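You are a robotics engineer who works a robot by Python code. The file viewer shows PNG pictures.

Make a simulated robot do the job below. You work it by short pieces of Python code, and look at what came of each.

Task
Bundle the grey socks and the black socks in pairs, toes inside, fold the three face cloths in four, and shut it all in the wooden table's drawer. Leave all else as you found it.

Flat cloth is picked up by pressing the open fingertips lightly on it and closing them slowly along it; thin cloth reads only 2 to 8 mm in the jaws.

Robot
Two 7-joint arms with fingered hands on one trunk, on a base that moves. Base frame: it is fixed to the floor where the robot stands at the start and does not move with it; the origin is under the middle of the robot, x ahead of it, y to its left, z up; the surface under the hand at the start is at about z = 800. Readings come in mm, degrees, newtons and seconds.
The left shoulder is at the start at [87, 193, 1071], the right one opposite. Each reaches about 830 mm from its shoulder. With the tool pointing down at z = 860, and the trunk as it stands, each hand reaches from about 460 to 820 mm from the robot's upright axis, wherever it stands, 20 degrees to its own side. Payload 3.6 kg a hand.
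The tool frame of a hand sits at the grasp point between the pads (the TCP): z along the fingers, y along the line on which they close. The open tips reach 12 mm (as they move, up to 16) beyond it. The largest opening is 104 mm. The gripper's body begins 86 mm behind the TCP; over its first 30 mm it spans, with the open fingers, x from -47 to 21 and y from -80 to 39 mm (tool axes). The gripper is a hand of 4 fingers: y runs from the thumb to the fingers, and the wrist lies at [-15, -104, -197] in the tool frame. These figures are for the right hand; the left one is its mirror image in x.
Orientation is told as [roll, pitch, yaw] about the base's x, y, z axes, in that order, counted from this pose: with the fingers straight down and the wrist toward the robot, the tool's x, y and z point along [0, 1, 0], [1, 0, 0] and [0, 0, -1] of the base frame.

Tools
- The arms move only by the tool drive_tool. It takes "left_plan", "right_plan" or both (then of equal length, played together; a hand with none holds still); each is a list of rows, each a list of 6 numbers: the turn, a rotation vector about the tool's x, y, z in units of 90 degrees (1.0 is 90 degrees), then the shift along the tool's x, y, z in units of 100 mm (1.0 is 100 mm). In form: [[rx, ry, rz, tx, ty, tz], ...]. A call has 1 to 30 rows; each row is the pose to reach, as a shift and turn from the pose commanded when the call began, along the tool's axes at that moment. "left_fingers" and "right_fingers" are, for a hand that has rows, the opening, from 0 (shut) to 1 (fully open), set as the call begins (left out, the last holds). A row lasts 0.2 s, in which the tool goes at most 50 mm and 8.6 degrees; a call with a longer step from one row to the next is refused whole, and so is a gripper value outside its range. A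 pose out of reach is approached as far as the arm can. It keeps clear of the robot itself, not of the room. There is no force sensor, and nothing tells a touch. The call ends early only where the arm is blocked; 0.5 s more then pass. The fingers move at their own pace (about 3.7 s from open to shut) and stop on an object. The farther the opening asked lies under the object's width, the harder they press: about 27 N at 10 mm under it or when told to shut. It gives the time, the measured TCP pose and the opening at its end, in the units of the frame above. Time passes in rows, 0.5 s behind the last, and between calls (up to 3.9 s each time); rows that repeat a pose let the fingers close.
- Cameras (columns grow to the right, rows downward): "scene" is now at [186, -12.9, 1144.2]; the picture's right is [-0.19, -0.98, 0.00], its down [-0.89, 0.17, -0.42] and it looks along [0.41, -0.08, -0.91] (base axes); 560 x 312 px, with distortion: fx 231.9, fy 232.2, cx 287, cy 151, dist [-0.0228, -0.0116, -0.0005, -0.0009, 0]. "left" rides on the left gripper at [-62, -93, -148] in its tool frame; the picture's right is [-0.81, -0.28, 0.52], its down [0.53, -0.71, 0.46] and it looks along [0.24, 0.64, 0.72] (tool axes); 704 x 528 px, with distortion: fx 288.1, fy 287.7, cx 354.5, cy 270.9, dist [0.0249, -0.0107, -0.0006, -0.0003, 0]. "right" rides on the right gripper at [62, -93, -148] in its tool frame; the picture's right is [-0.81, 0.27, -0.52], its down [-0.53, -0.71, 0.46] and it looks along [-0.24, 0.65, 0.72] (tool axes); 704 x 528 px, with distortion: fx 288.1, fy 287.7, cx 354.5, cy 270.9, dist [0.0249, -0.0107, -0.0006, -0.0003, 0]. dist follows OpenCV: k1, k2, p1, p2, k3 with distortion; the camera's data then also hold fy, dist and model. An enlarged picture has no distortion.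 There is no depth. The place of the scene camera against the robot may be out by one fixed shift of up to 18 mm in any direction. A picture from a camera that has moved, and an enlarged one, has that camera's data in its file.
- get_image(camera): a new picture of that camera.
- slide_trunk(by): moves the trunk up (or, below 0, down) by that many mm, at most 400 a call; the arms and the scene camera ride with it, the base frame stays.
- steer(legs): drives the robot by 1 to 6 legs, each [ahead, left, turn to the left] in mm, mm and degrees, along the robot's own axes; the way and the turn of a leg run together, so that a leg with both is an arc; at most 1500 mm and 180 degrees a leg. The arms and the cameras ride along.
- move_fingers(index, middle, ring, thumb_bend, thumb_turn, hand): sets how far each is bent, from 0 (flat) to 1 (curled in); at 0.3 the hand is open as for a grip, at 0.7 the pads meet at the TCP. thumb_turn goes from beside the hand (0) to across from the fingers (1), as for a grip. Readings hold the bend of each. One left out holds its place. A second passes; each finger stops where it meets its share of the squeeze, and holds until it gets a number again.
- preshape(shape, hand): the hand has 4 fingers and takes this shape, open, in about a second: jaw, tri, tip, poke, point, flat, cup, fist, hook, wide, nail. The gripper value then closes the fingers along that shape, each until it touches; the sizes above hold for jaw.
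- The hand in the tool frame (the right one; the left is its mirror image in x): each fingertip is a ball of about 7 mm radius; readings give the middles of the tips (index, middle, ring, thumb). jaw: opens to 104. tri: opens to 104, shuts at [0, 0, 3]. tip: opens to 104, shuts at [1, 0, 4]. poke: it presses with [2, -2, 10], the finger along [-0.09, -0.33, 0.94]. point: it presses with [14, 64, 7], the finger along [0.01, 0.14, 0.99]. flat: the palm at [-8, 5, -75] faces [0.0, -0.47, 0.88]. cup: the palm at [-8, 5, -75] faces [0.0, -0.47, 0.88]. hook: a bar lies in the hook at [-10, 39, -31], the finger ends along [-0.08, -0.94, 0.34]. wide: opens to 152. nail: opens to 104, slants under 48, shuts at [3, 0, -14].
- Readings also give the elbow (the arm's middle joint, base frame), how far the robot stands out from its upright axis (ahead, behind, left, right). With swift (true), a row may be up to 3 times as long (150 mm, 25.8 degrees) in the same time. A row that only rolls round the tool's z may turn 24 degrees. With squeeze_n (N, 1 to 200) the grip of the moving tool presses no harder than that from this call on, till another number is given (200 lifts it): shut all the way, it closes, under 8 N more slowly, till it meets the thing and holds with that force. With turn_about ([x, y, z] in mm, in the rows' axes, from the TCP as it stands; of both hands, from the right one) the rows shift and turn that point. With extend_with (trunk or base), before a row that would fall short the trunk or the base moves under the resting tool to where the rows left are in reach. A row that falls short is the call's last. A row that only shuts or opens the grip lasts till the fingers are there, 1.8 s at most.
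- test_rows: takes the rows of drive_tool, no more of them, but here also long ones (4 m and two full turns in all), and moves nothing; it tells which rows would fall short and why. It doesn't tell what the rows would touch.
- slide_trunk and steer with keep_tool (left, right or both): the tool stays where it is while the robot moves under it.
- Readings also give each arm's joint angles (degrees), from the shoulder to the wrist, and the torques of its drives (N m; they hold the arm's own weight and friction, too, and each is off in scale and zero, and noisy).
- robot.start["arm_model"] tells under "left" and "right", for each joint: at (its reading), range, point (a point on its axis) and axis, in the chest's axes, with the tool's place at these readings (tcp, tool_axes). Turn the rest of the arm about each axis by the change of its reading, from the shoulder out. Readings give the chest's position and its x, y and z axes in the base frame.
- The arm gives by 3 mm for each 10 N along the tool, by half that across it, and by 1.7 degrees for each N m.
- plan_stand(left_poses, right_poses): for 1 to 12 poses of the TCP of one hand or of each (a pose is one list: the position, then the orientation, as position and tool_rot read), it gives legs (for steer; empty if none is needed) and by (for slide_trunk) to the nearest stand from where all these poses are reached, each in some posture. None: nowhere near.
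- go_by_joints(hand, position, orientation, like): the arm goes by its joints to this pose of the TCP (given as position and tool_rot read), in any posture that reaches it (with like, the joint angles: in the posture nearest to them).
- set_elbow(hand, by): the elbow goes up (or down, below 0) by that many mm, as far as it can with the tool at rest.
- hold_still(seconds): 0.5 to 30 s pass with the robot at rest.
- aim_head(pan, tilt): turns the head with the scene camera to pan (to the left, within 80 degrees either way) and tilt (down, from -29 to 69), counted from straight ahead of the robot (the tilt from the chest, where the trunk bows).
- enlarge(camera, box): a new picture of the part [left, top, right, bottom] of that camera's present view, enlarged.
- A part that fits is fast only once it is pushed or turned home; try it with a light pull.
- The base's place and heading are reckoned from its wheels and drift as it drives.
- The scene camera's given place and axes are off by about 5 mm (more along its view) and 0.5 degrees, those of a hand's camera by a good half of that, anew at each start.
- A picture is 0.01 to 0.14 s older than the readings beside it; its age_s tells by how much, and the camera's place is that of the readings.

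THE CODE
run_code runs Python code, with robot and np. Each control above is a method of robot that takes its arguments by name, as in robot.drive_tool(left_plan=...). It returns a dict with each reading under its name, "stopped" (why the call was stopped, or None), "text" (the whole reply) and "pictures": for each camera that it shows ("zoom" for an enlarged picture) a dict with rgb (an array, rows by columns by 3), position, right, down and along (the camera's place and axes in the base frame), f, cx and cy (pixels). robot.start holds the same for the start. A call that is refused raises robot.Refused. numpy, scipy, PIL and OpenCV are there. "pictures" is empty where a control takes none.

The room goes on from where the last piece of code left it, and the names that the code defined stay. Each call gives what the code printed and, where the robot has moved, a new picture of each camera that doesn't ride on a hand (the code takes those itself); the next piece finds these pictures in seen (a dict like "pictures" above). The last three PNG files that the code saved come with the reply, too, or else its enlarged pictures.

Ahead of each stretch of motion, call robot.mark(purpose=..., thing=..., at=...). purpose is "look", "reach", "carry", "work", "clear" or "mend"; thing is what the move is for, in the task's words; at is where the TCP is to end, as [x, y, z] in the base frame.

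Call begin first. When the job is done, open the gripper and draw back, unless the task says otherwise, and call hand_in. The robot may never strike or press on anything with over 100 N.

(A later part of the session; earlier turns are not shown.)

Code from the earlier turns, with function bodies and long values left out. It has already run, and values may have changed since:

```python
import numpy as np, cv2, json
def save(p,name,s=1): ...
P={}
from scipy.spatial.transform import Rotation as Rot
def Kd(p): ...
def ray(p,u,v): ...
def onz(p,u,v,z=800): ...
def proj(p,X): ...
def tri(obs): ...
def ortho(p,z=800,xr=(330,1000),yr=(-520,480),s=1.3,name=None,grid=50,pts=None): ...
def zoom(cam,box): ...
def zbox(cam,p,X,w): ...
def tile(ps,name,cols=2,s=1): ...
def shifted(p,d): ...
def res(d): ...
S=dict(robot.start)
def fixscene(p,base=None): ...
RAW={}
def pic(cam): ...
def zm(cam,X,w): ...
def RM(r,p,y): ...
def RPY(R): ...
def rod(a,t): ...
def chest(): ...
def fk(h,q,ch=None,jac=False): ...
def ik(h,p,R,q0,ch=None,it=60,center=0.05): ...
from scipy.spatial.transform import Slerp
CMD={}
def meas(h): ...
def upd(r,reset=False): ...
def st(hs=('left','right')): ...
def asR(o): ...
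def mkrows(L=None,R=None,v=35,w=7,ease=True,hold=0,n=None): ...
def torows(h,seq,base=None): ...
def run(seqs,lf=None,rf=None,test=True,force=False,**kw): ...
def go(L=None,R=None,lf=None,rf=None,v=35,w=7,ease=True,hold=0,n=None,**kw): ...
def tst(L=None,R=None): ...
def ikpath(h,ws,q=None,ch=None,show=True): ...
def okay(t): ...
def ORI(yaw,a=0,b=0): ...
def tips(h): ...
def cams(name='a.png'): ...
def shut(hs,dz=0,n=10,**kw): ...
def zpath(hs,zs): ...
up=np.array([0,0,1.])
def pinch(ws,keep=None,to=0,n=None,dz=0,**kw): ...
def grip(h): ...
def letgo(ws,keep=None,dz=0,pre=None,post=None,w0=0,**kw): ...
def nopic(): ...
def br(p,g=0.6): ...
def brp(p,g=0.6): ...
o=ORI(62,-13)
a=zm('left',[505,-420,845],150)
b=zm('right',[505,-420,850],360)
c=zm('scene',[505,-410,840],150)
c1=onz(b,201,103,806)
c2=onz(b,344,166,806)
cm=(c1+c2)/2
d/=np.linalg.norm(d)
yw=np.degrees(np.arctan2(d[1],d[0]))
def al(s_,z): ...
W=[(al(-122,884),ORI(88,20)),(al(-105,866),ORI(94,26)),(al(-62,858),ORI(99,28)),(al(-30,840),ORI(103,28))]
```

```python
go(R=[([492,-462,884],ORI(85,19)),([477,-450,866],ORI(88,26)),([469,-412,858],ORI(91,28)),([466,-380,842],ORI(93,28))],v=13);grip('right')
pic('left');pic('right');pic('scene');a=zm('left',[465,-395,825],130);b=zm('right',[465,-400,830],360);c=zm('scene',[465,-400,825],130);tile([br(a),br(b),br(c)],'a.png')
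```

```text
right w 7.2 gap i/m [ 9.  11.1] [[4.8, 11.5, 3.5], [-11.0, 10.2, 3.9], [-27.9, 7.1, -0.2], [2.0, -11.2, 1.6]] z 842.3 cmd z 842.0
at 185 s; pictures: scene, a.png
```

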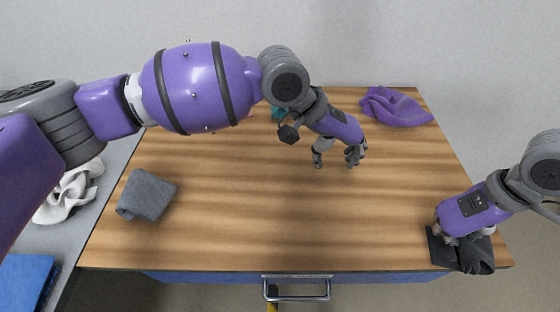

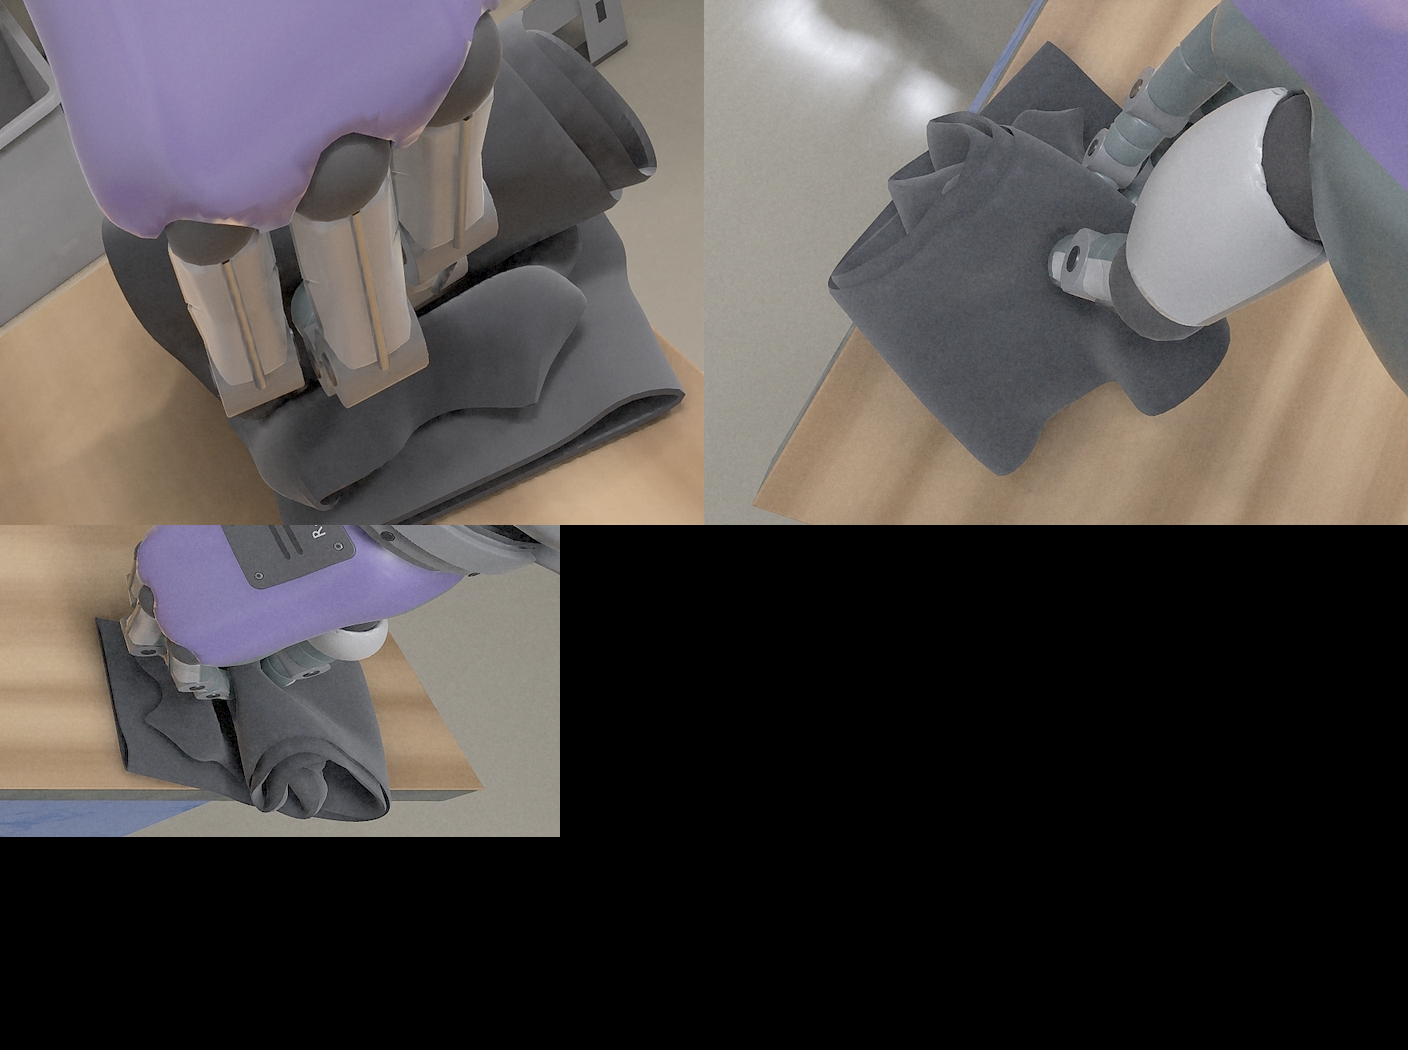

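```python
go(R=[([472,-362,845],ORI(93,26)),([484,-354,835],ORI(93,24))],v=10)
robot.mark(purpose="clear", thing="roll of the black socks", at=[600,-370,920])
letgo({'right':46},keep={'right':-0.7},dz=8,w0=8,post=dict(R=[([484,-330,882],ORI(90,14)),([600,-370,925],ORI(60,0))],v=26))
pic('left');pic('right');pic('scene');a=zm('left',[480,-385,825],130);c=zm('scene',[480,-385,825],110);tile([br(a),br(c)],'a.png')
```

```text
at 191 s; pictures: scene, a.png
```

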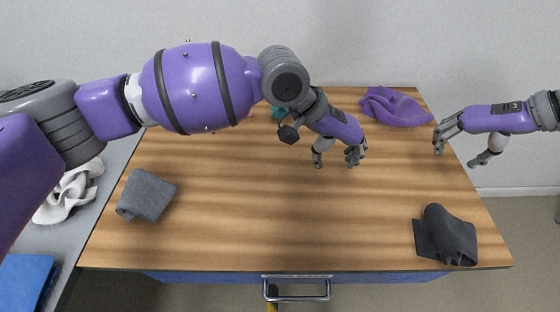

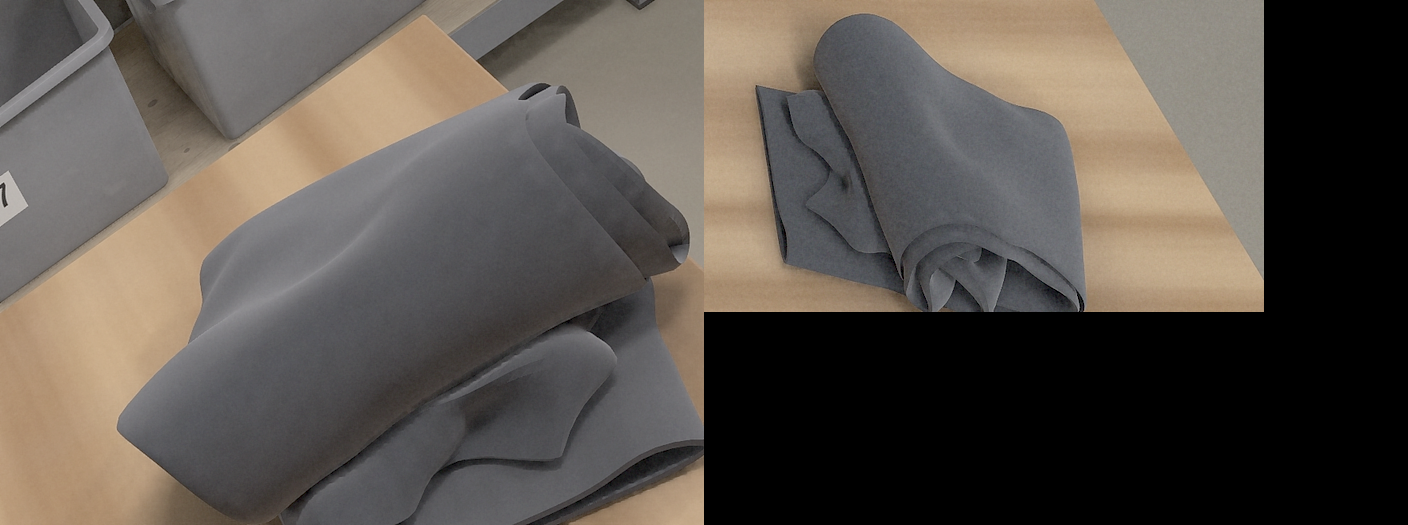

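```python
X=[880,-345,820]
a=zm('right',X,190);b=zm('left',X,150);c=zm('scene',X,94)
tile([br(a,.8),br(b,.8),cv2.resize(br(c,.8),None,fx=1.25,fy=1.25,interpolation=cv2.INTER_CUBIC),P['right']],'a.png')
```

```text
at 191 s; pictures: a.png
```

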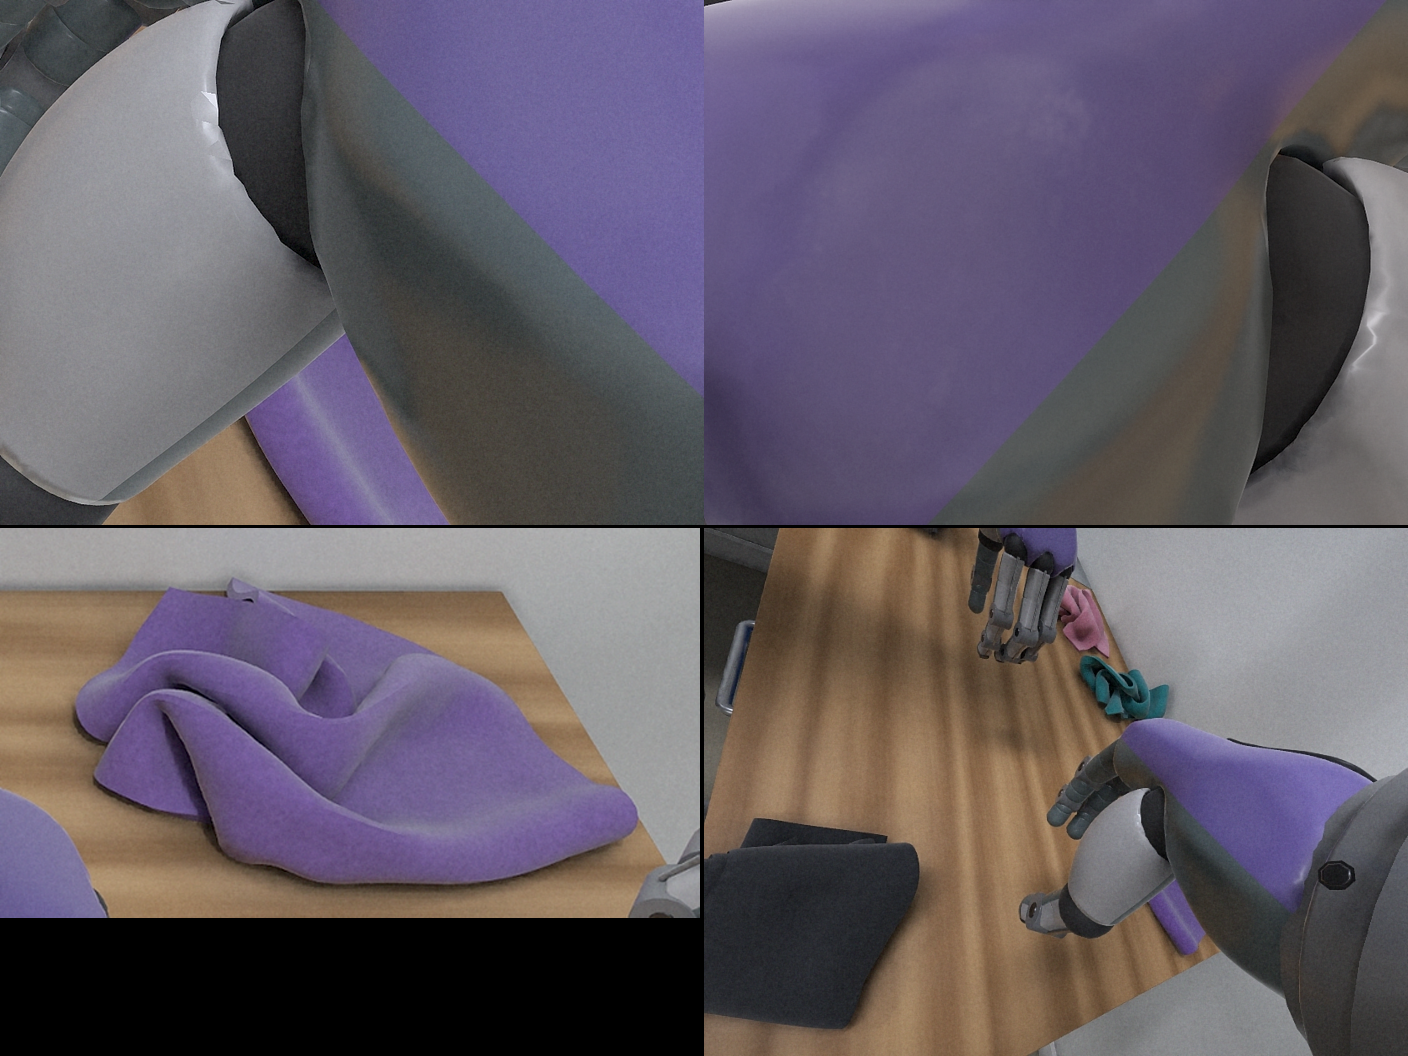

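```python
from matplotlib.path import Path as MPath
OCC=np.array([(704,235),(600,215),(520,198),(440,183),(410,200),(380,238),(340,283),(345,312),(360,330),(340,370),(295,400),(293,445),(330,465),(400,415),(455,365),(500,435),(560,485),(580,528),(704,528)],float)
def campose(h,p,R):
    p0,Rm=meas(h);c=P[h];q=dict(c);q.pop('rgb')
    T=R@Rm.T
    q['position']=np.array(p)+T@(c['position']-p0)
    for k in('right','down','along'):q[k]=T@c[k]
    return q
def vis(h,p,R,X):
    uv=proj(campose(h,np.array(p,float),asR(R)),X);o=OCC if h=='right' else OCC*[-1,1]+[704,0]
    return [(int(u),int(v),'ok' if 0<u<704 and 0<v<528 and not MPath(o).contains_point((u,v)) else 'HID') if u==u else None for u,v in uv]
PX=[[845,-243,810],[900,-235,810],[990,-285,805],[810,-340,810],[850,-455,810],[900,-340,840]]
for p,o in [([770,-400,930],ORI(0,-10)),([740,-380,930],ORI(-15,-10)),([760,-400,900],ORI(-10,-20))]:print(vis('right',p,o,PX))
for p,o in [([620,0,960],ORI(-20)),([640,50,980],ORI(-15,-10))]:print(vis('left',p,o,PX))
nopic()
```

```text
Traceback (most recent call last):
  File "code63", line 2, in <module>
    from matplotlib.path import Path as MPath
ModuleNotFoundError: No module named 'matplotlib'
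at 191 s; pictures: none, as the robot has not moved
```

```python
OCC=np.array([(704,235),(600,215),(520,198),(440,183),(410,200),(380,238),(340,283),(345,312),(360,330),(340,370),(295,400),(293,445),(330,465),(400,415),(455,365),(500,435),(560,485),(580,528),(704,528)],float)
def campose(h,p,R):
    p0,Rm=meas(h);c=P[h];q=dict(c);q.pop('rgb')
    T=R@Rm.T
    q['position']=np.array(p)+T@(c['position']-p0)
    for k in('right','down','along'):q[k]=T@c[k]
    return q
def vis(h,p,R,X):
    uv=proj(campose(h,np.array(p,float),asR(R)),X);o=(OCC if h=='right' else OCC*[-1,1]+[704,0]).astype(np.float32)
    return [(int(u),int(v),'ok' if 0<u<704 and 0<v<528 and cv2.pointPolygonTest(o,(float(u),float(v)),False)<0 else 'HID') if u==u else None for u,v in uv]
PX=[[845,-243,810],[900,-235,810],[990,-285,805],[810,-340,810],[850,-455,810],[900,-340,840]]
for p,o in [([770,-400,930],ORI(0,-10)),([740,-380,930],ORI(-15,-10)),([760,-400,900],ORI(-10,-20))]:print(vis('right',p,o,PX))
for p,o in [([620,0,960],ORI(-20)),([640,50,980],ORI(-15,-10)),([700,-80,920],ORI(-10,-10))]:print(vis('left',p,o,PX))
nopic()
```

```text
[(161, 241, 'ok'), (189, 209, 'ok'), (264, 203, 'ok'), (237, 319, 'ok'), (346, 343, 'ok'), (285, 246, 'ok')]
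[(151, 245, 'ok'), (166, 205, 'ok'), (235, 185, 'ok'), (248, 308, 'ok'), (346, 309, 'HID'), (274, 229, 'ok')]
[(119, 239, 'ok'), (144, 205, 'ok'), (224, 199, 'ok'), (227, 317, 'ok'), (341, 329, 'ok'), (264, 236, 'ok')]
[(433, 148, 'ok'), (406, 145, 'ok'), (393, 118, 'ok'), (496, 102, 'ok'), (524, 42, 'ok'), (443, 80, 'ok')]
[(509, 163, 'ok'), (478, 161, 'ok'), (465, 137, 'ok'), (583, 119, 'ok'), (615, 63, 'ok'), (523, 99, 'ok')]
[(472, 203, 'ok'), (441, 193, 'ok'), (436, 157, 'ok'), (569, 153, 'ok'), (624, 76, 'ok'), (500, 119, 'ok')]
at 191 s; pictures: n.png
```

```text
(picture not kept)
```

```python
robot.mark(purpose="reach", thing="purple face cloth", at=[770,-400,925])
go(L=[([660,20,950],ORI(-18,-8))],R=[([770,-400,925],ORI(2,-12))],lf=44,rf=44,v=26)
pic('left');pic('right');pic('scene');st()
X=[890,-330,820]
a=zm('right',X,300);b=zm('left',X,170);c=zm('scene',[880,-10,830],94)
tile([br(a,.8),br(b,.8)],'a.png')
```

```text
L [660.4, 20.3, 950.1] [-0.1, -8.0, -18.2] w 43.9 cmd [660.  20. 950.] q [95, 41, -75, 115, 41, -68, 53]
R [770.8, -400.1, 925.1] [0.0, -12.0, 2.2] w 44.5 cmd [ 770. -400.  925.] q [94, 68, -77, 91, 52, -40, 41]
at 194 s; pictures: scene, a.png
```

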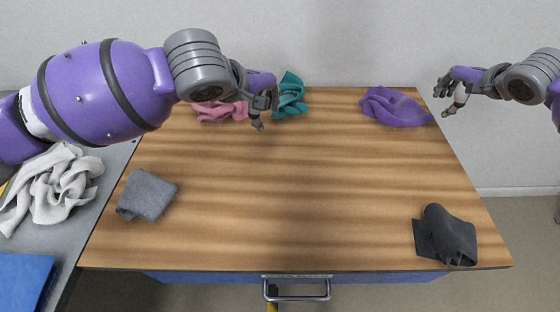

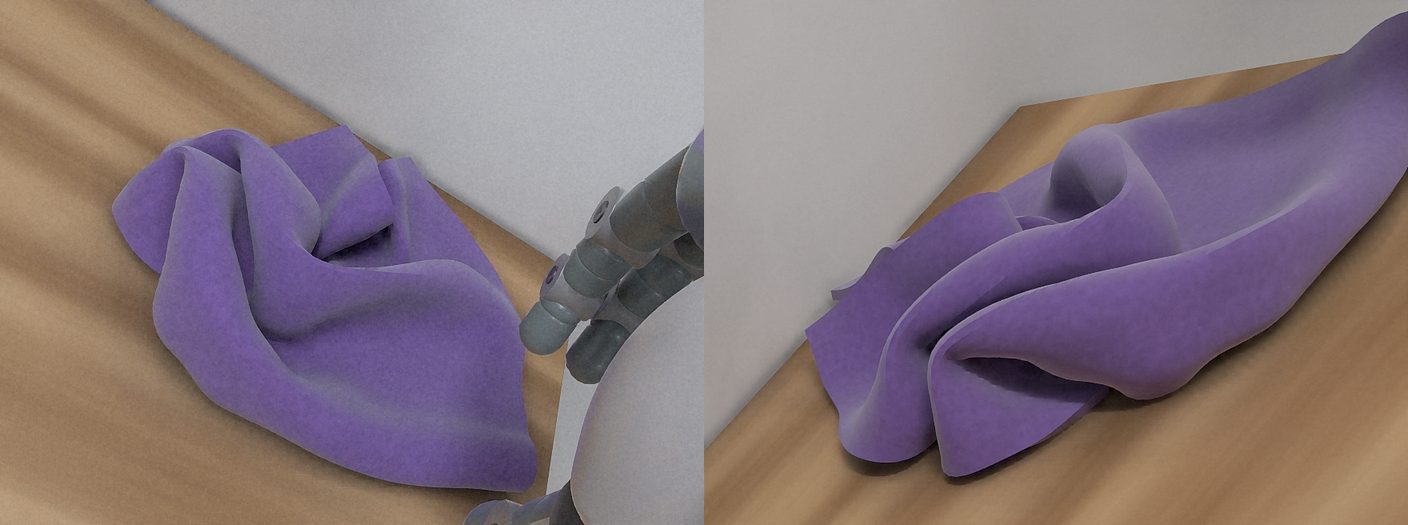

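```python
print('corner',tri([(a,346,125),(b,103,331)]),'2nd',tri([(a,408,158),(b,129,297)]),'fold',tri([(a,113,207),(b,245,475)]))
w=zoom('scene',[470,170,560,220]);w=fixscene(w,RAW['scene'])
print('table far corner',onz(b,317,106,801))
t1=zm('left',[880,-5,830],240);t2=zm('right',[880,-5,830],130);
tile([br(t1,.8),br(t2,.8),br(c,.8),w],'a.png')
```

```text
corner (array([ 978.235903  , -281.98385615,  823.44003905]), [0.4, 0.4]) 2nd (array([1006.88768553, -318.05883395,  809.85948572]), [0.2, 0.2]) fold (array([ 858.41536364, -237.17934828,  807.2149633 ]), [3.7, 3.7])
table far corner [1025.28439577 -455.5226211   801.        ]
at 194 s; pictures: a.png
```

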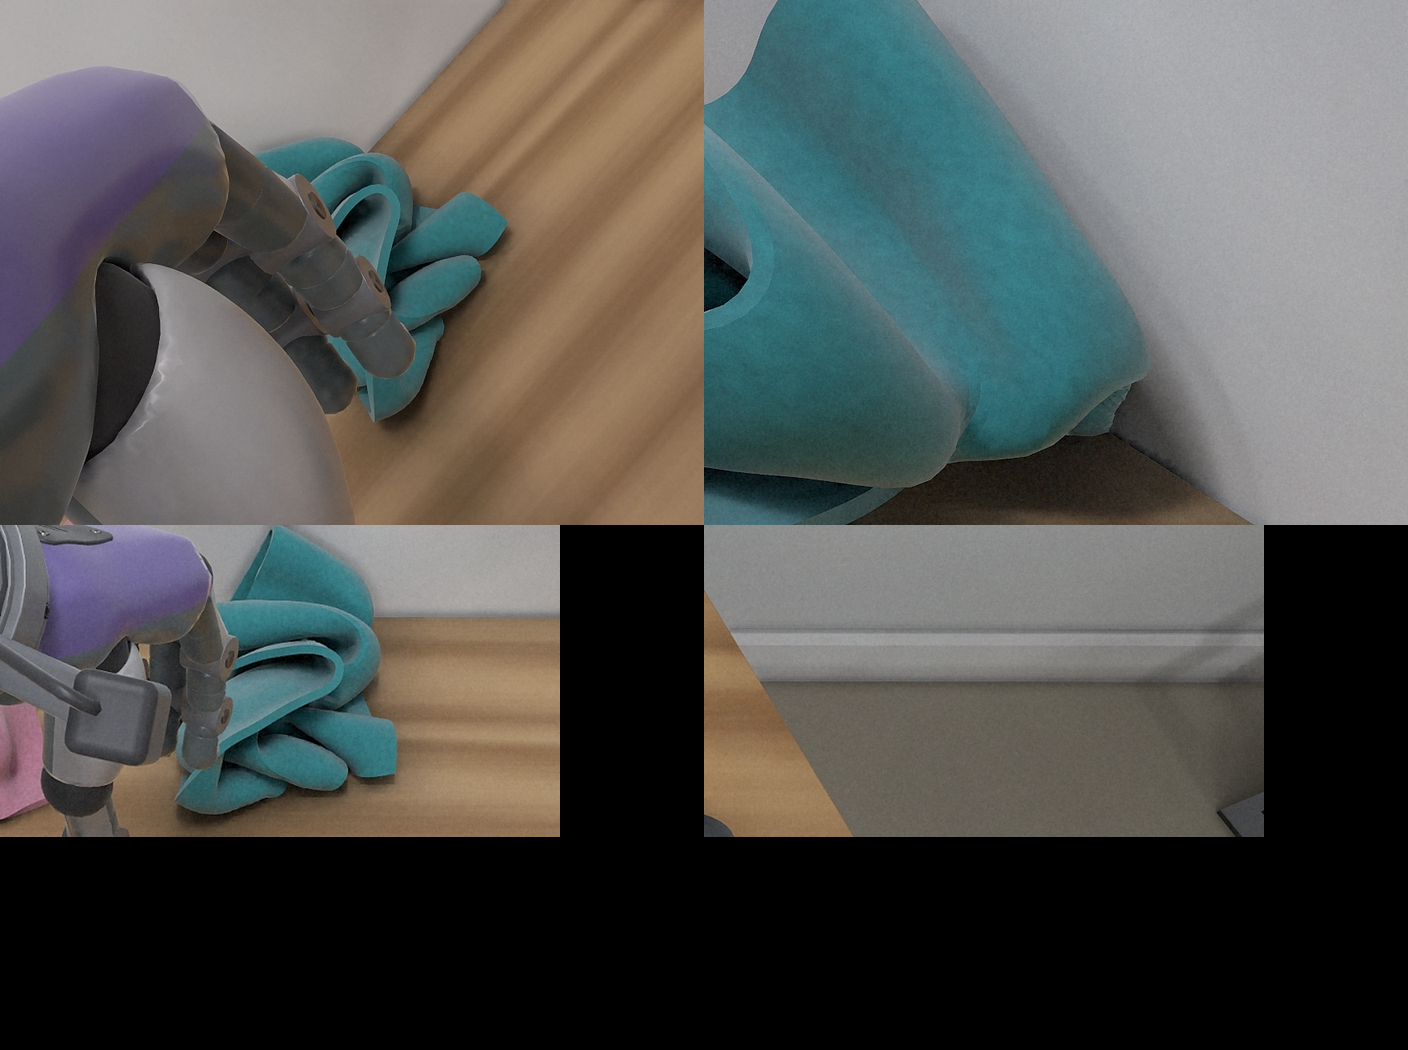

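```python
o=ORI(12,-14)
W=[([830,-290,900],ORI(10,-14)),([858,-250,870],o),([860,-249,818],o)]
W2=[([830,-240,900],o),([740,-190,1040],ORI(20,-30)),([660,-130,1150],ORI(30,-45))]
tst(R=W+W2);ikpath('right',W+W2)
go(R=W,L=[([640,90,945],ORI(-30,-8)),([620,150,940],ORI(-40,-8)),([620,150,940],ORI(-40,-8))],rf=48,v=22);grip('right')
pinch({'right':48},squeeze_n=20);grip('right')
robot.mark(purpose="carry", thing="purple face cloth", at=[660,-130,1150])
go(R=W2,v=30);grip('right')
pic('left');pic('right');pic('scene');tile([P['left'],P['right']],'a.png')
```

```text
every row is in reach
right fingertips at the last pose, as now bent (base frame): [[677.0, -113.0, 1168.0], [686.0, -128.0, 1168.0], [692.0, -143.0, 1172.0], [643.0, -139.0, 1127.0]]
r [830, -290, 900] [0.0, -14.0, 10.0] err 0 margin 65 [90, 49, -71, 79, 47, -40, 35] elbow [428.0, -458.0, 1096.0]
r [858, -250, 870] [0.0, -14.0, 12.0] err 0 margin 61 [88, 38, -67, 67, 46, -37, 29] elbow [452.0, -412.0, 1072.0]
r [860, -249, 818] [0.0, -14.0, 12.0] err 0 margin 57 [83, 34, -64, 59, 44, -32, 25] elbow [451.0, -390.0, 1045.0]
r [830, -240, 900] [0.0, -14.0, 12.0] err 0 margin 64 [84, 42, -59, 80, 40, -47, 33] elbow [437.0, -430.0, 1065.0]
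r [740, -190, 1040] [0.0, -30.0, 20.0] err 0 margin 27 [81, 56, -51, 117, 32, -53, 47] elbow [393.0, -489.0, 1089.0]
r [660, -130, 1150] [0.0, -45.0, 30.0] err 0 margin 8 [83, 58, -45, 136, 29, -54, 54] elbow [387.0, -499.0, 1104.0]
right w 47.5 gap i/m [49.6 49.9] [[6.6, 31.2, 3.4], [-10.9, 31.0, 4.0], [-28.3, 32.4, -0.3], [-0.3, -32.0, 3.1]] z 819.1 cmd z 818.0
right w 0.0 gap i/m [3.  4.2] [[5.2, 6.0, 5.0], [-11.2, 4.3, 3.7], [-28.6, 2.5, 0.9], [0.0, -10.1, 3.9]] z 819.0 cmd z 818.0
right w 0.0 gap i/m [-4.9  2.3] [[5.9, 2.7, 3.6], [-11.8, 5.1, 4.8], [-27.5, -4.0, -0.9], [1.0, -5.0, 3.7]] z 1150.3 cmd z 1150.0
at 204 s; pictures: scene, a.png
```

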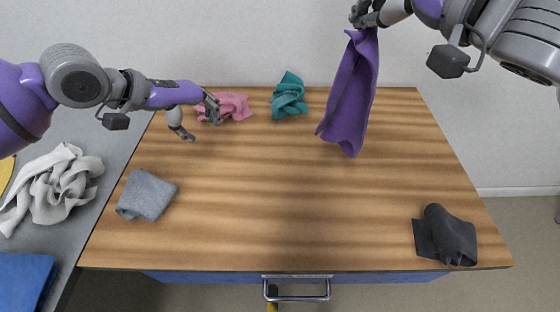

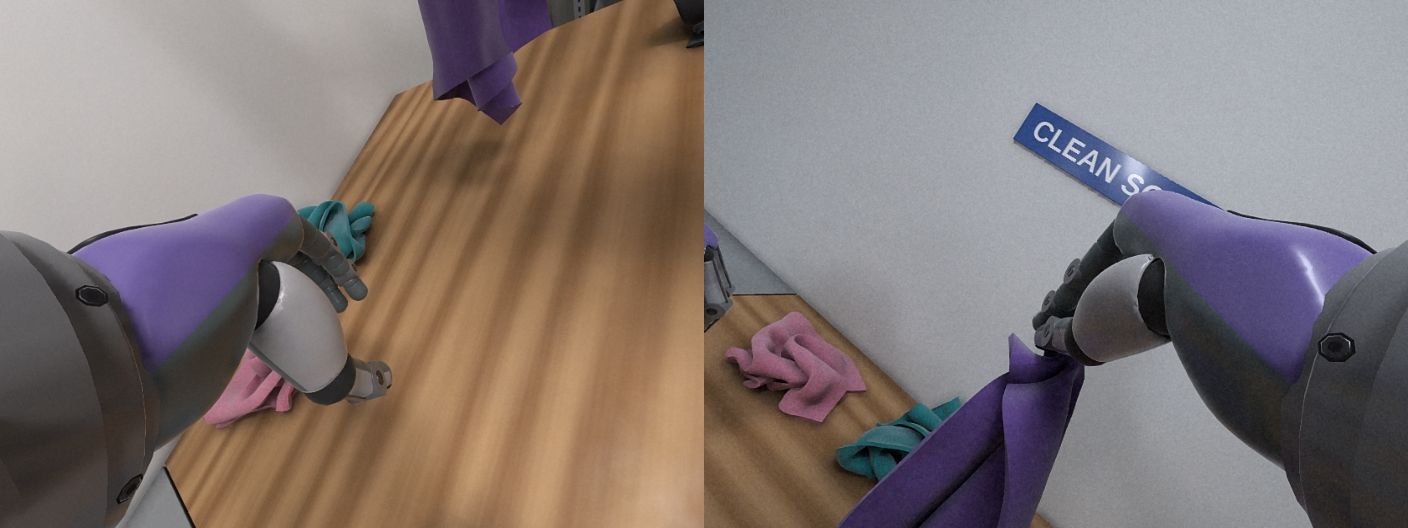

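```python
def zb(cam,box):
    z=zoom(cam,box);return fixscene(z,RAW['scene']) if cam=='scene' else z
def up2(p,s=1.25):
    q=dict(p);q['rgb']=cv2.resize(p['rgb'],None,fx=s,fy=s,interpolation=cv2.INTER_CUBIC);q['f']=p['f']*s;q['cx']=(p['cx']+.5)*s-.5;q['cy']=(p['cy']+.5)*s-.5
    if 'fy' in p:q['fy']=p['fy']*s
    return q
a=zb('left',[400,0,600,150]);b=up2(zb('scene',[280,85,420,165]));c=up2(zb('scene',[280,5,430,90]));d=zb('right',[130,290,450,528])
tile([br(a,.7),br(b,.7),br(d,.7),br(c,.7)],'a.png')
```

```text
at 209 s; pictures: a.png
```

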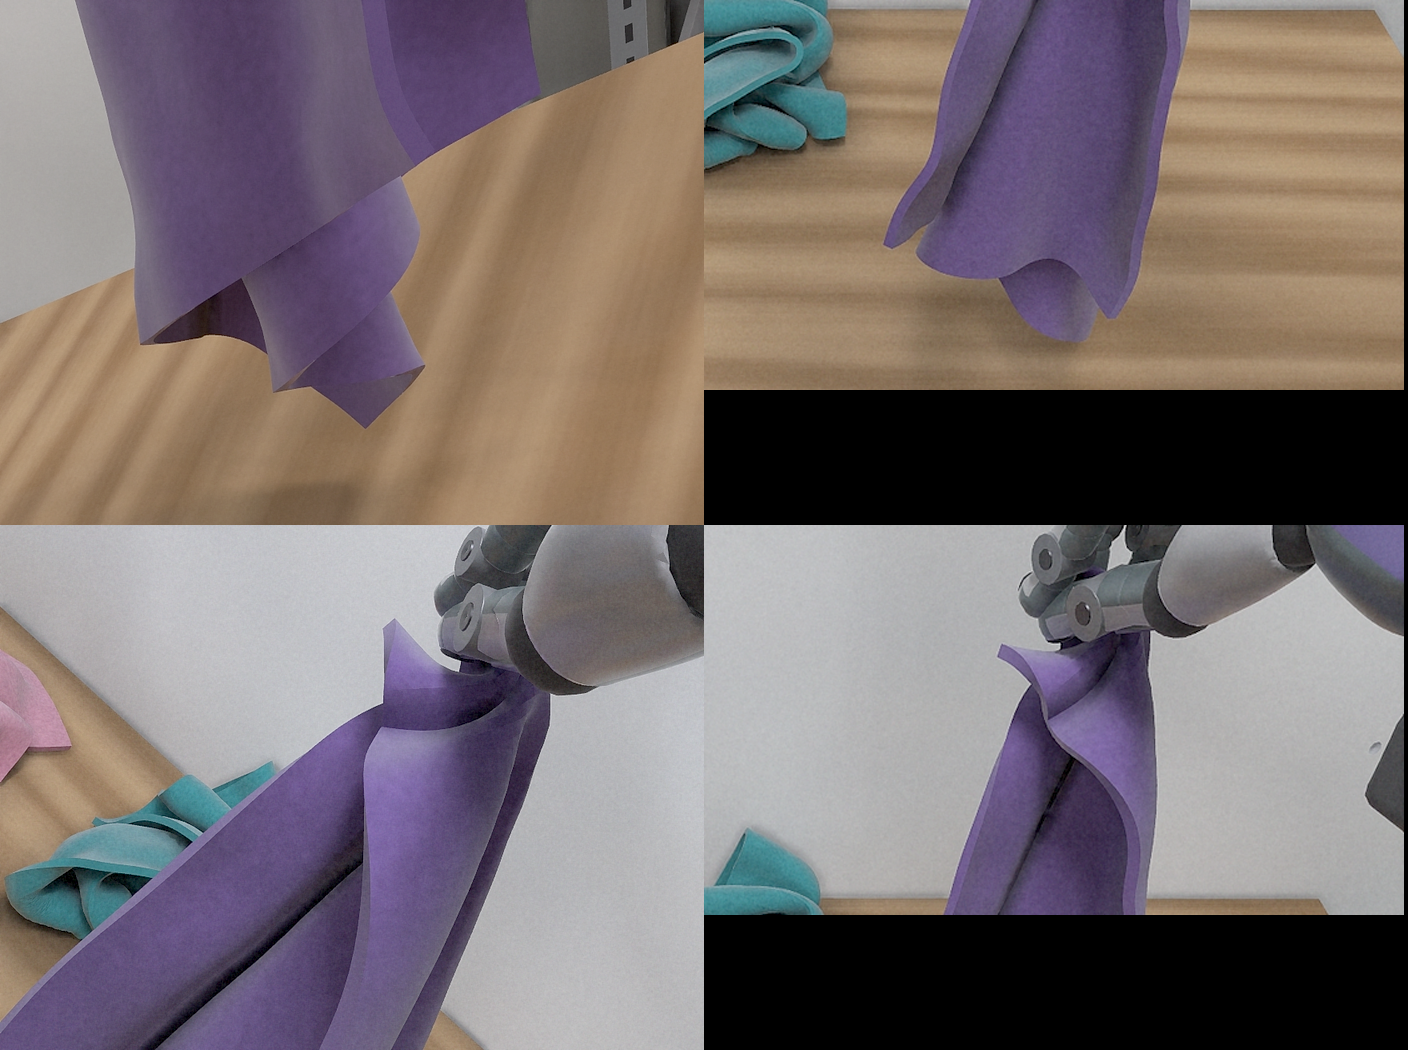

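```python
print('L corner',tri([(a,415,163),(b,187,245)]),'R corner',tri([(a,540,97),(b,408,317)]),'top',tri([(d,390,98),(c,297,125)]))
print('inner',tri([(a,275,392),(b,213,257)]),tri([(a,418,240),(b,213,257)]),tri([(a,418,240),(b,280,277)]),'low',tri([(a,424,367),(b,365,341)]))
print('hem up',tri([(a,372,40),(b,233,150)]),tri([(a,372,40),(b,240,100)]))
nopic()
```

```text
L corner (array([595.32201117, -85.59980899, 962.59981587]), [0.4, 0.4]) R corner (array([ 600.05772038, -183.08436476,  924.34252742]), [2.1, 2.1]) top (array([ 655.93460989, -110.67622218, 1131.09102961]), [1.5, 1.5])
inner (array([ 646.15507748, -103.47776338,  906.78131091]), [3.2, 3.2]) (array([604.55062294, -98.10034869, 942.63386182]), [2.4, 2.4]) (array([ 615.1657171 , -129.61243173,  925.26814945]), [0.3, 0.3]) low (array([ 641.51154544, -184.33929937,  855.7067455 ]), [1.6, 1.6])
hem up (array([ 610.28995908, -100.17588606,  989.24647796]), [8.1, 8.1]) (array([ 616.14235882, -100.86335279,  996.79476657]), [17.7, 17.7])
at 209 s; pictures: n.png
```

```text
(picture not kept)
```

```python
def frame(z,y):
    z=np.array(z,float);z/=np.linalg.norm(z);y=np.array(y,float);y-=z*(y@z);y/=np.linalg.norm(y)
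    return np.stack([np.cross(y,z),y,z],1)
def Rz(a): return Rot.from_euler('z',a,degrees=True).as_matrix()
def ikline(h,p,R,start=None,q=None,n=6):
    p0,R0_=start or CMD[h];q=np.array(S[h+'_joint angles']) if q is None else q
    sl=Slerp([0,1],Rot.from_matrix(np.array([R0_,R])));worst=(0,999)
    for t in np.linspace(0,1,n+1)[1:]:
        q,e,m,el=ik(h,p0+(np.array(p)-p0)*t,sl(t).as_matrix(),q,it=25);worst=(max(worst[0],e),min(worst[1],m))
    return q,worst
pR,RR=CMD['right'];Cn=np.array([595,-86,963.])
for dl in(0,-25,-45):
  for pos in([660,-130,1150],[700,-60,1150],[720,-130,1130]):
    pos=np.array(pos,float);c_=pos+Rz(dl)@(Cn-pR);Rg=Rz(dl)@frame([0.88,0.05,-0.45],[0.05,0.98,0.18])
    qr,wr=ikline('right',pos,Rz(dl)@RR);ql,wl=ikline('left',c_+Rg[:,2]*10,Rg)
    print(dl,pos,'R',np.round(wr),np.round(qr).astype(int),'L',np.round(wl),np.round(ql).astype(int),'wr',np.round(fk('right',qr,None,True)[3][5]),'wl',np.round(fk('left',ql,None,True)[3][5]))
nopic()
```

```text
0 [ 660. -130. 1150.] R [0. 8.] [ 93  63 -57 136  26 -51  62] L [0. 3.] [ 33 -20 -52  98 -84 -94 126] wr [ 483. -250. 1216.] wl [ 418. -195. 1016.]
0 [ 700.  -60. 1150.] R [0. 9.] [ 96  45 -60 125  21 -57  60] L [ 0. 10.] [ 36 -13 -44 104 -75 -89 123] wr [ 523. -180. 1216.] wl [ 458. -125. 1016.]
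0 [ 720. -130. 1130.] R [ 0. 10.] [ 92  58 -59 123  25 -42  57] L [0. 3.] [ 43 -20 -48  85 -76 -92 133] wr [ 543. -250. 1196.] wl [ 478. -195.  996.]
-25 [ 660. -130. 1150.] R [0. 4.] [ 98  44 -64 140   9 -95  72] L [ 0. 12.] [ 33  -3 -48 117 -58 -76 113] wr [ 449. -164. 1216.] wl [ 413.  -87. 1016.]
-25 [ 700.  -60. 1150.] R [0. 8.] [ 99  29 -66 125   3 -94  69] L [ 0. 16.] [ 36   5 -38 119 -46 -70 111] wr [ 489.  -94. 1216.] wl [ 453.  -17. 1016.]
-25 [ 720. -130. 1130.] R [0. 8.] [ 93  43 -62 128   5 -83  69] L [ 0. 18.] [ 39  -5 -43 105 -54 -69 117] wr [ 509. -164. 1196.] wl [473. -87. 996.]
-45 [ 660. -130. 1150.] R [37.  1.] [  96   26  -63  132   -9 -114   66] L [ 0. 17.] [ 37  10 -41 122 -28 -60 103] wr [ 448.  -89. 1216.] wl [ 442.   -5. 1016.]
-45 [ 700.  -60. 1150.] R [5. 1.] [  96   13  -64  115  -15 -114   64] L [ 0. 23.] [ 40  18 -32 119 -15 -54 101] wr [ 490.  -19. 1216.] wl [ 482.   65. 1016.]
-45 [ 720. -130. 1130.] R [0. 7.] [  93   27  -63  121   -9 -108   68] L [ 0. 26.] [ 42   6 -36 108 -26 -52 102] wr [ 510.  -89. 1196.] wl [502.  -5. 996.]
at 209 s; pictures: n.png
```

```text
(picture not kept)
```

```python
dl=-30;pos=np.array([710,-100,1140.]);c_=pos+Rz(dl)@(Cn-pR);Rg=Rz(dl)@frame([0.88,0.05,-0.45],[0.05,0.98,0.18])
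print(c_,RPY(Rg))
pre=c_-Rg[:,2]*65+Rg[:,1]*8+up*10
mid=Slerp([0,1],Rot.from_matrix(np.array([CMD['left'][1],Rg])))(0.6).as_matrix()
robot.mark(purpose="reach", thing="corner of the purple face cloth", at=np.round(c_).tolist())
go(L=[([605,90,975],mid),(pre,Rg)],R=[(pos,Rz(dl)@RR),(pos,Rz(dl)@RR)],lf=36,v=25,w=7.5);st();grip('right')
pic('left');pic('right');pic('scene');a=zm('left',c_,220);b=up2(zm('scene',c_,110));tile([br(a,.7),br(b,.7),P['left'],P['right']],'a.png')
```

```text
[675.70834875 -29.39488223 953.        ] [-62.43333121 -10.71738844  57.70691385]
L [627.6, 3.2, 994.4] [-62.5, -10.4, 57.7] w 36.7 cmd [628.2   3.3 994. ] q [54, 25, -58, 132, -32, -92, 125]
R [709.7, -99.5, 1140.8] [0.2, -44.9, -0.1] w 0.0 cmd [ 710. -100. 1140.] q [102, 35, -70, 126, 4, -95, 74]
right w 0.0 gap i/m [-5.   1.1] [[5.7, 2.9, 3.9], [-12.2, 5.8, 5.0], [-27.5, -4.0, -0.9], [-0.5, -3.6, 3.0]] z 1140.8 cmd z 1140.0
at 214 s; pictures: scene, a.png
```

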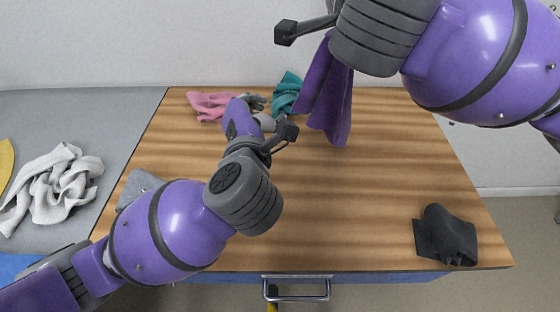

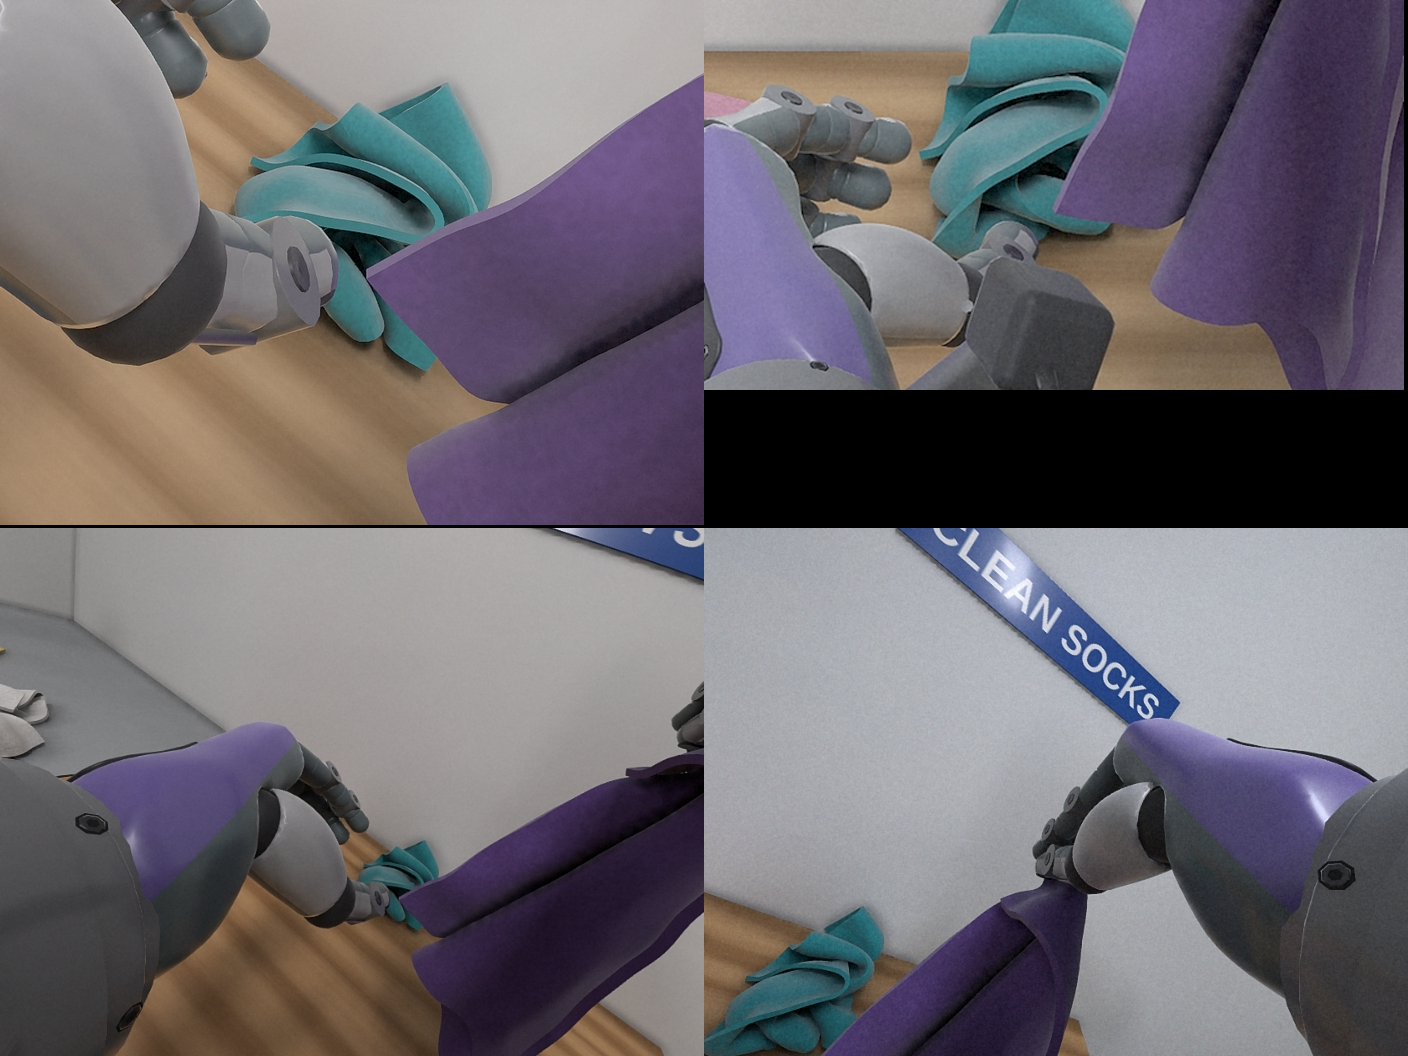

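```python
def curve_tri(pa,ua,pb,poly):
    """point ua in picture pa against a polyline in picture pb"""
    best=None;poly=np.array(poly,float)
    for A,B_ in zip(poly,poly[1:]):
        for t in np.linspace(0,1,25):
            u=A+(B_-A)*t;X,e=tri([(pa,*ua),(pb,*u)])
            if best is None or e[0]<best[1]:best=(X,e[0])
    return np.round(best[0],1),best[1]
print(tri([(a,368,277),(b,352,211)]),curve_tri(a,(470,393),b,[(352,213),(440,225),(478,222)]),curve_tri(a,(480,215),b,[(352,208),(383,140),(410,80),(430,0)]),tri([(a,408,460),(b,447,285)]))
p,R=CMD['left'];print(R.round(2));nopic()
```

```text
(array([616.25965776, -33.34353439, 998.2644429 ]), [1.4, 1.4]) (array([647.6, -63.1, 968.8]), 0.0) (array([ 538.3,  -38.3, 1066.4]), 1.4) (array([645.62193185, -62.79378177, 944.8167053 ]), [1.1, 1.1])
[[-0.3   0.52  0.8 ]
 [ 0.39  0.83 -0.4 ]
 [-0.87  0.19 -0.45]]
at 214 s; pictures: n.png
```

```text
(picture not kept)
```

```python
o,w=ray(a,368,277);o2,w2=ray(b,352,211);print('angle',np.degrees(np.arccos(w@w2)))
pin=meas('right')[0]+meas('right')[1][:,2]*4
for t in range(160,280,15):
    X=o+w*t;print(t,np.round(X),'len',round(np.linalg.norm(X-pin)),'scene',np.round(proj(b,X)[0]),'right',np.round(proj(P['right'],X)[0]))
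save(brp(P['right']),'a.png')
```

```text
angle 4.42120681142781
160 [ 608.  -35. 1004.] len 182 scene [359. 218.] right [ nan 687.]
175 [620. -35. 995.] len 182 scene [361. 214.] right [ nan 677.]
190 [632. -34. 986.] len 184 scene [362. 211.] right [ nan 658.]
205 [644. -34. 977.] len 187 scene [364. 207.] right [ nan 637.]
220 [656. -34. 968.] len 191 scene [365. 204.] right [ 28. 618.]
235 [668. -34. 959.] len 196 scene [366. 201.] right [ 39. 601.]
250 [680. -33. 950.] len 202 scene [367. 199.] right [ 49. 585.]
265 [692. -33. 941.] len 209 scene [368. 196.] right [ 58. 572.]
at 214 s; pictures: a.png
```

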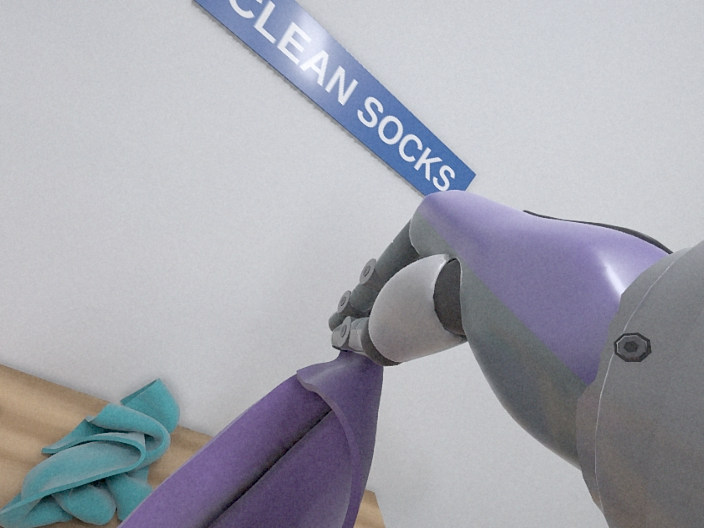

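```python
tg=np.array([689,-41.5,965.])+Rg[:,1]*4
go(L=[(tg-Rg[:,2]*28,Rg)],v=16)
pic('left');pic('scene');a2=zm('left',c_,220);b=up2(zm('scene',c_,100));tile([br(a2,.7),br(b,.7)],'a.png')
print(proj(a2,[[675,-32,954],tg+Rg[:,2]*4]))
```

```text
[[363.88400095 270.85320028]
 [453.25508096 228.09856939]]
at 216 s; pictures: scene, a.png
```

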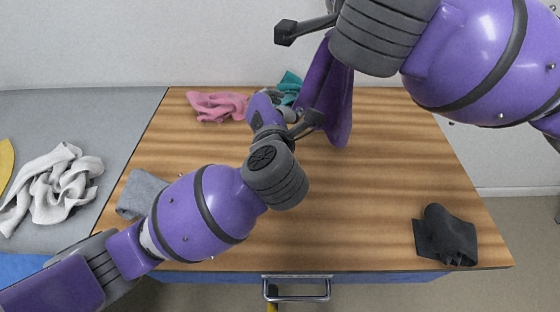

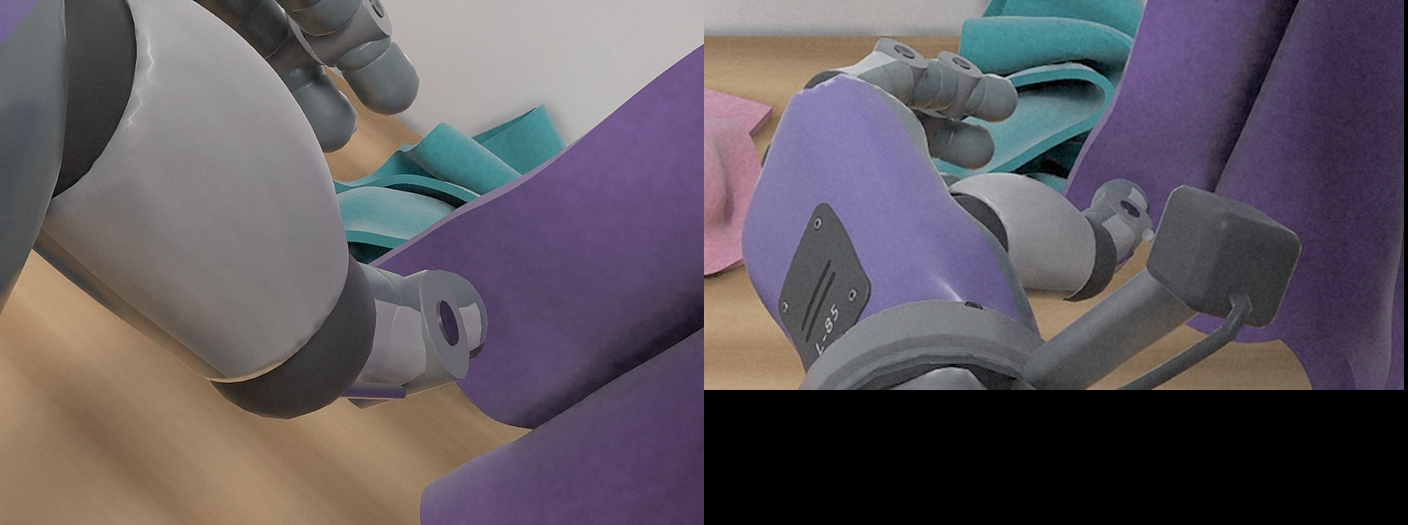

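```python
print(tri([(a,510,402),(a2,533,428)]),tri([(a,368,277),(a2,350,273)]))
go(L=[(tg,Rg)],v=10)
pinch({'left':36},to=0,squeeze_n=15);grip('left')
pic('left');pic('scene');a2=zm('left',tg,220);b=up2(zm('scene',tg,100));tile([br(a2,.7),br(b,.7)],'a.png')
```

```text
(array([689.62607258, -77.97233166, 941.51552168]), [0.7, 0.7]) (array([657.5170996 , -33.86805122, 966.41224881]), [0.3, 0.3])
left w 0.0 gap i/m [-1.3 -0.7] [[-2.4, 4.9, 4.8], [12.2, 1.5, 3.6], [27.5, 0.6, 0.2], [2.0, -7.0, 3.9]] z 966.1 cmd z 965.7
at 220 s; pictures: scene, a.png
```

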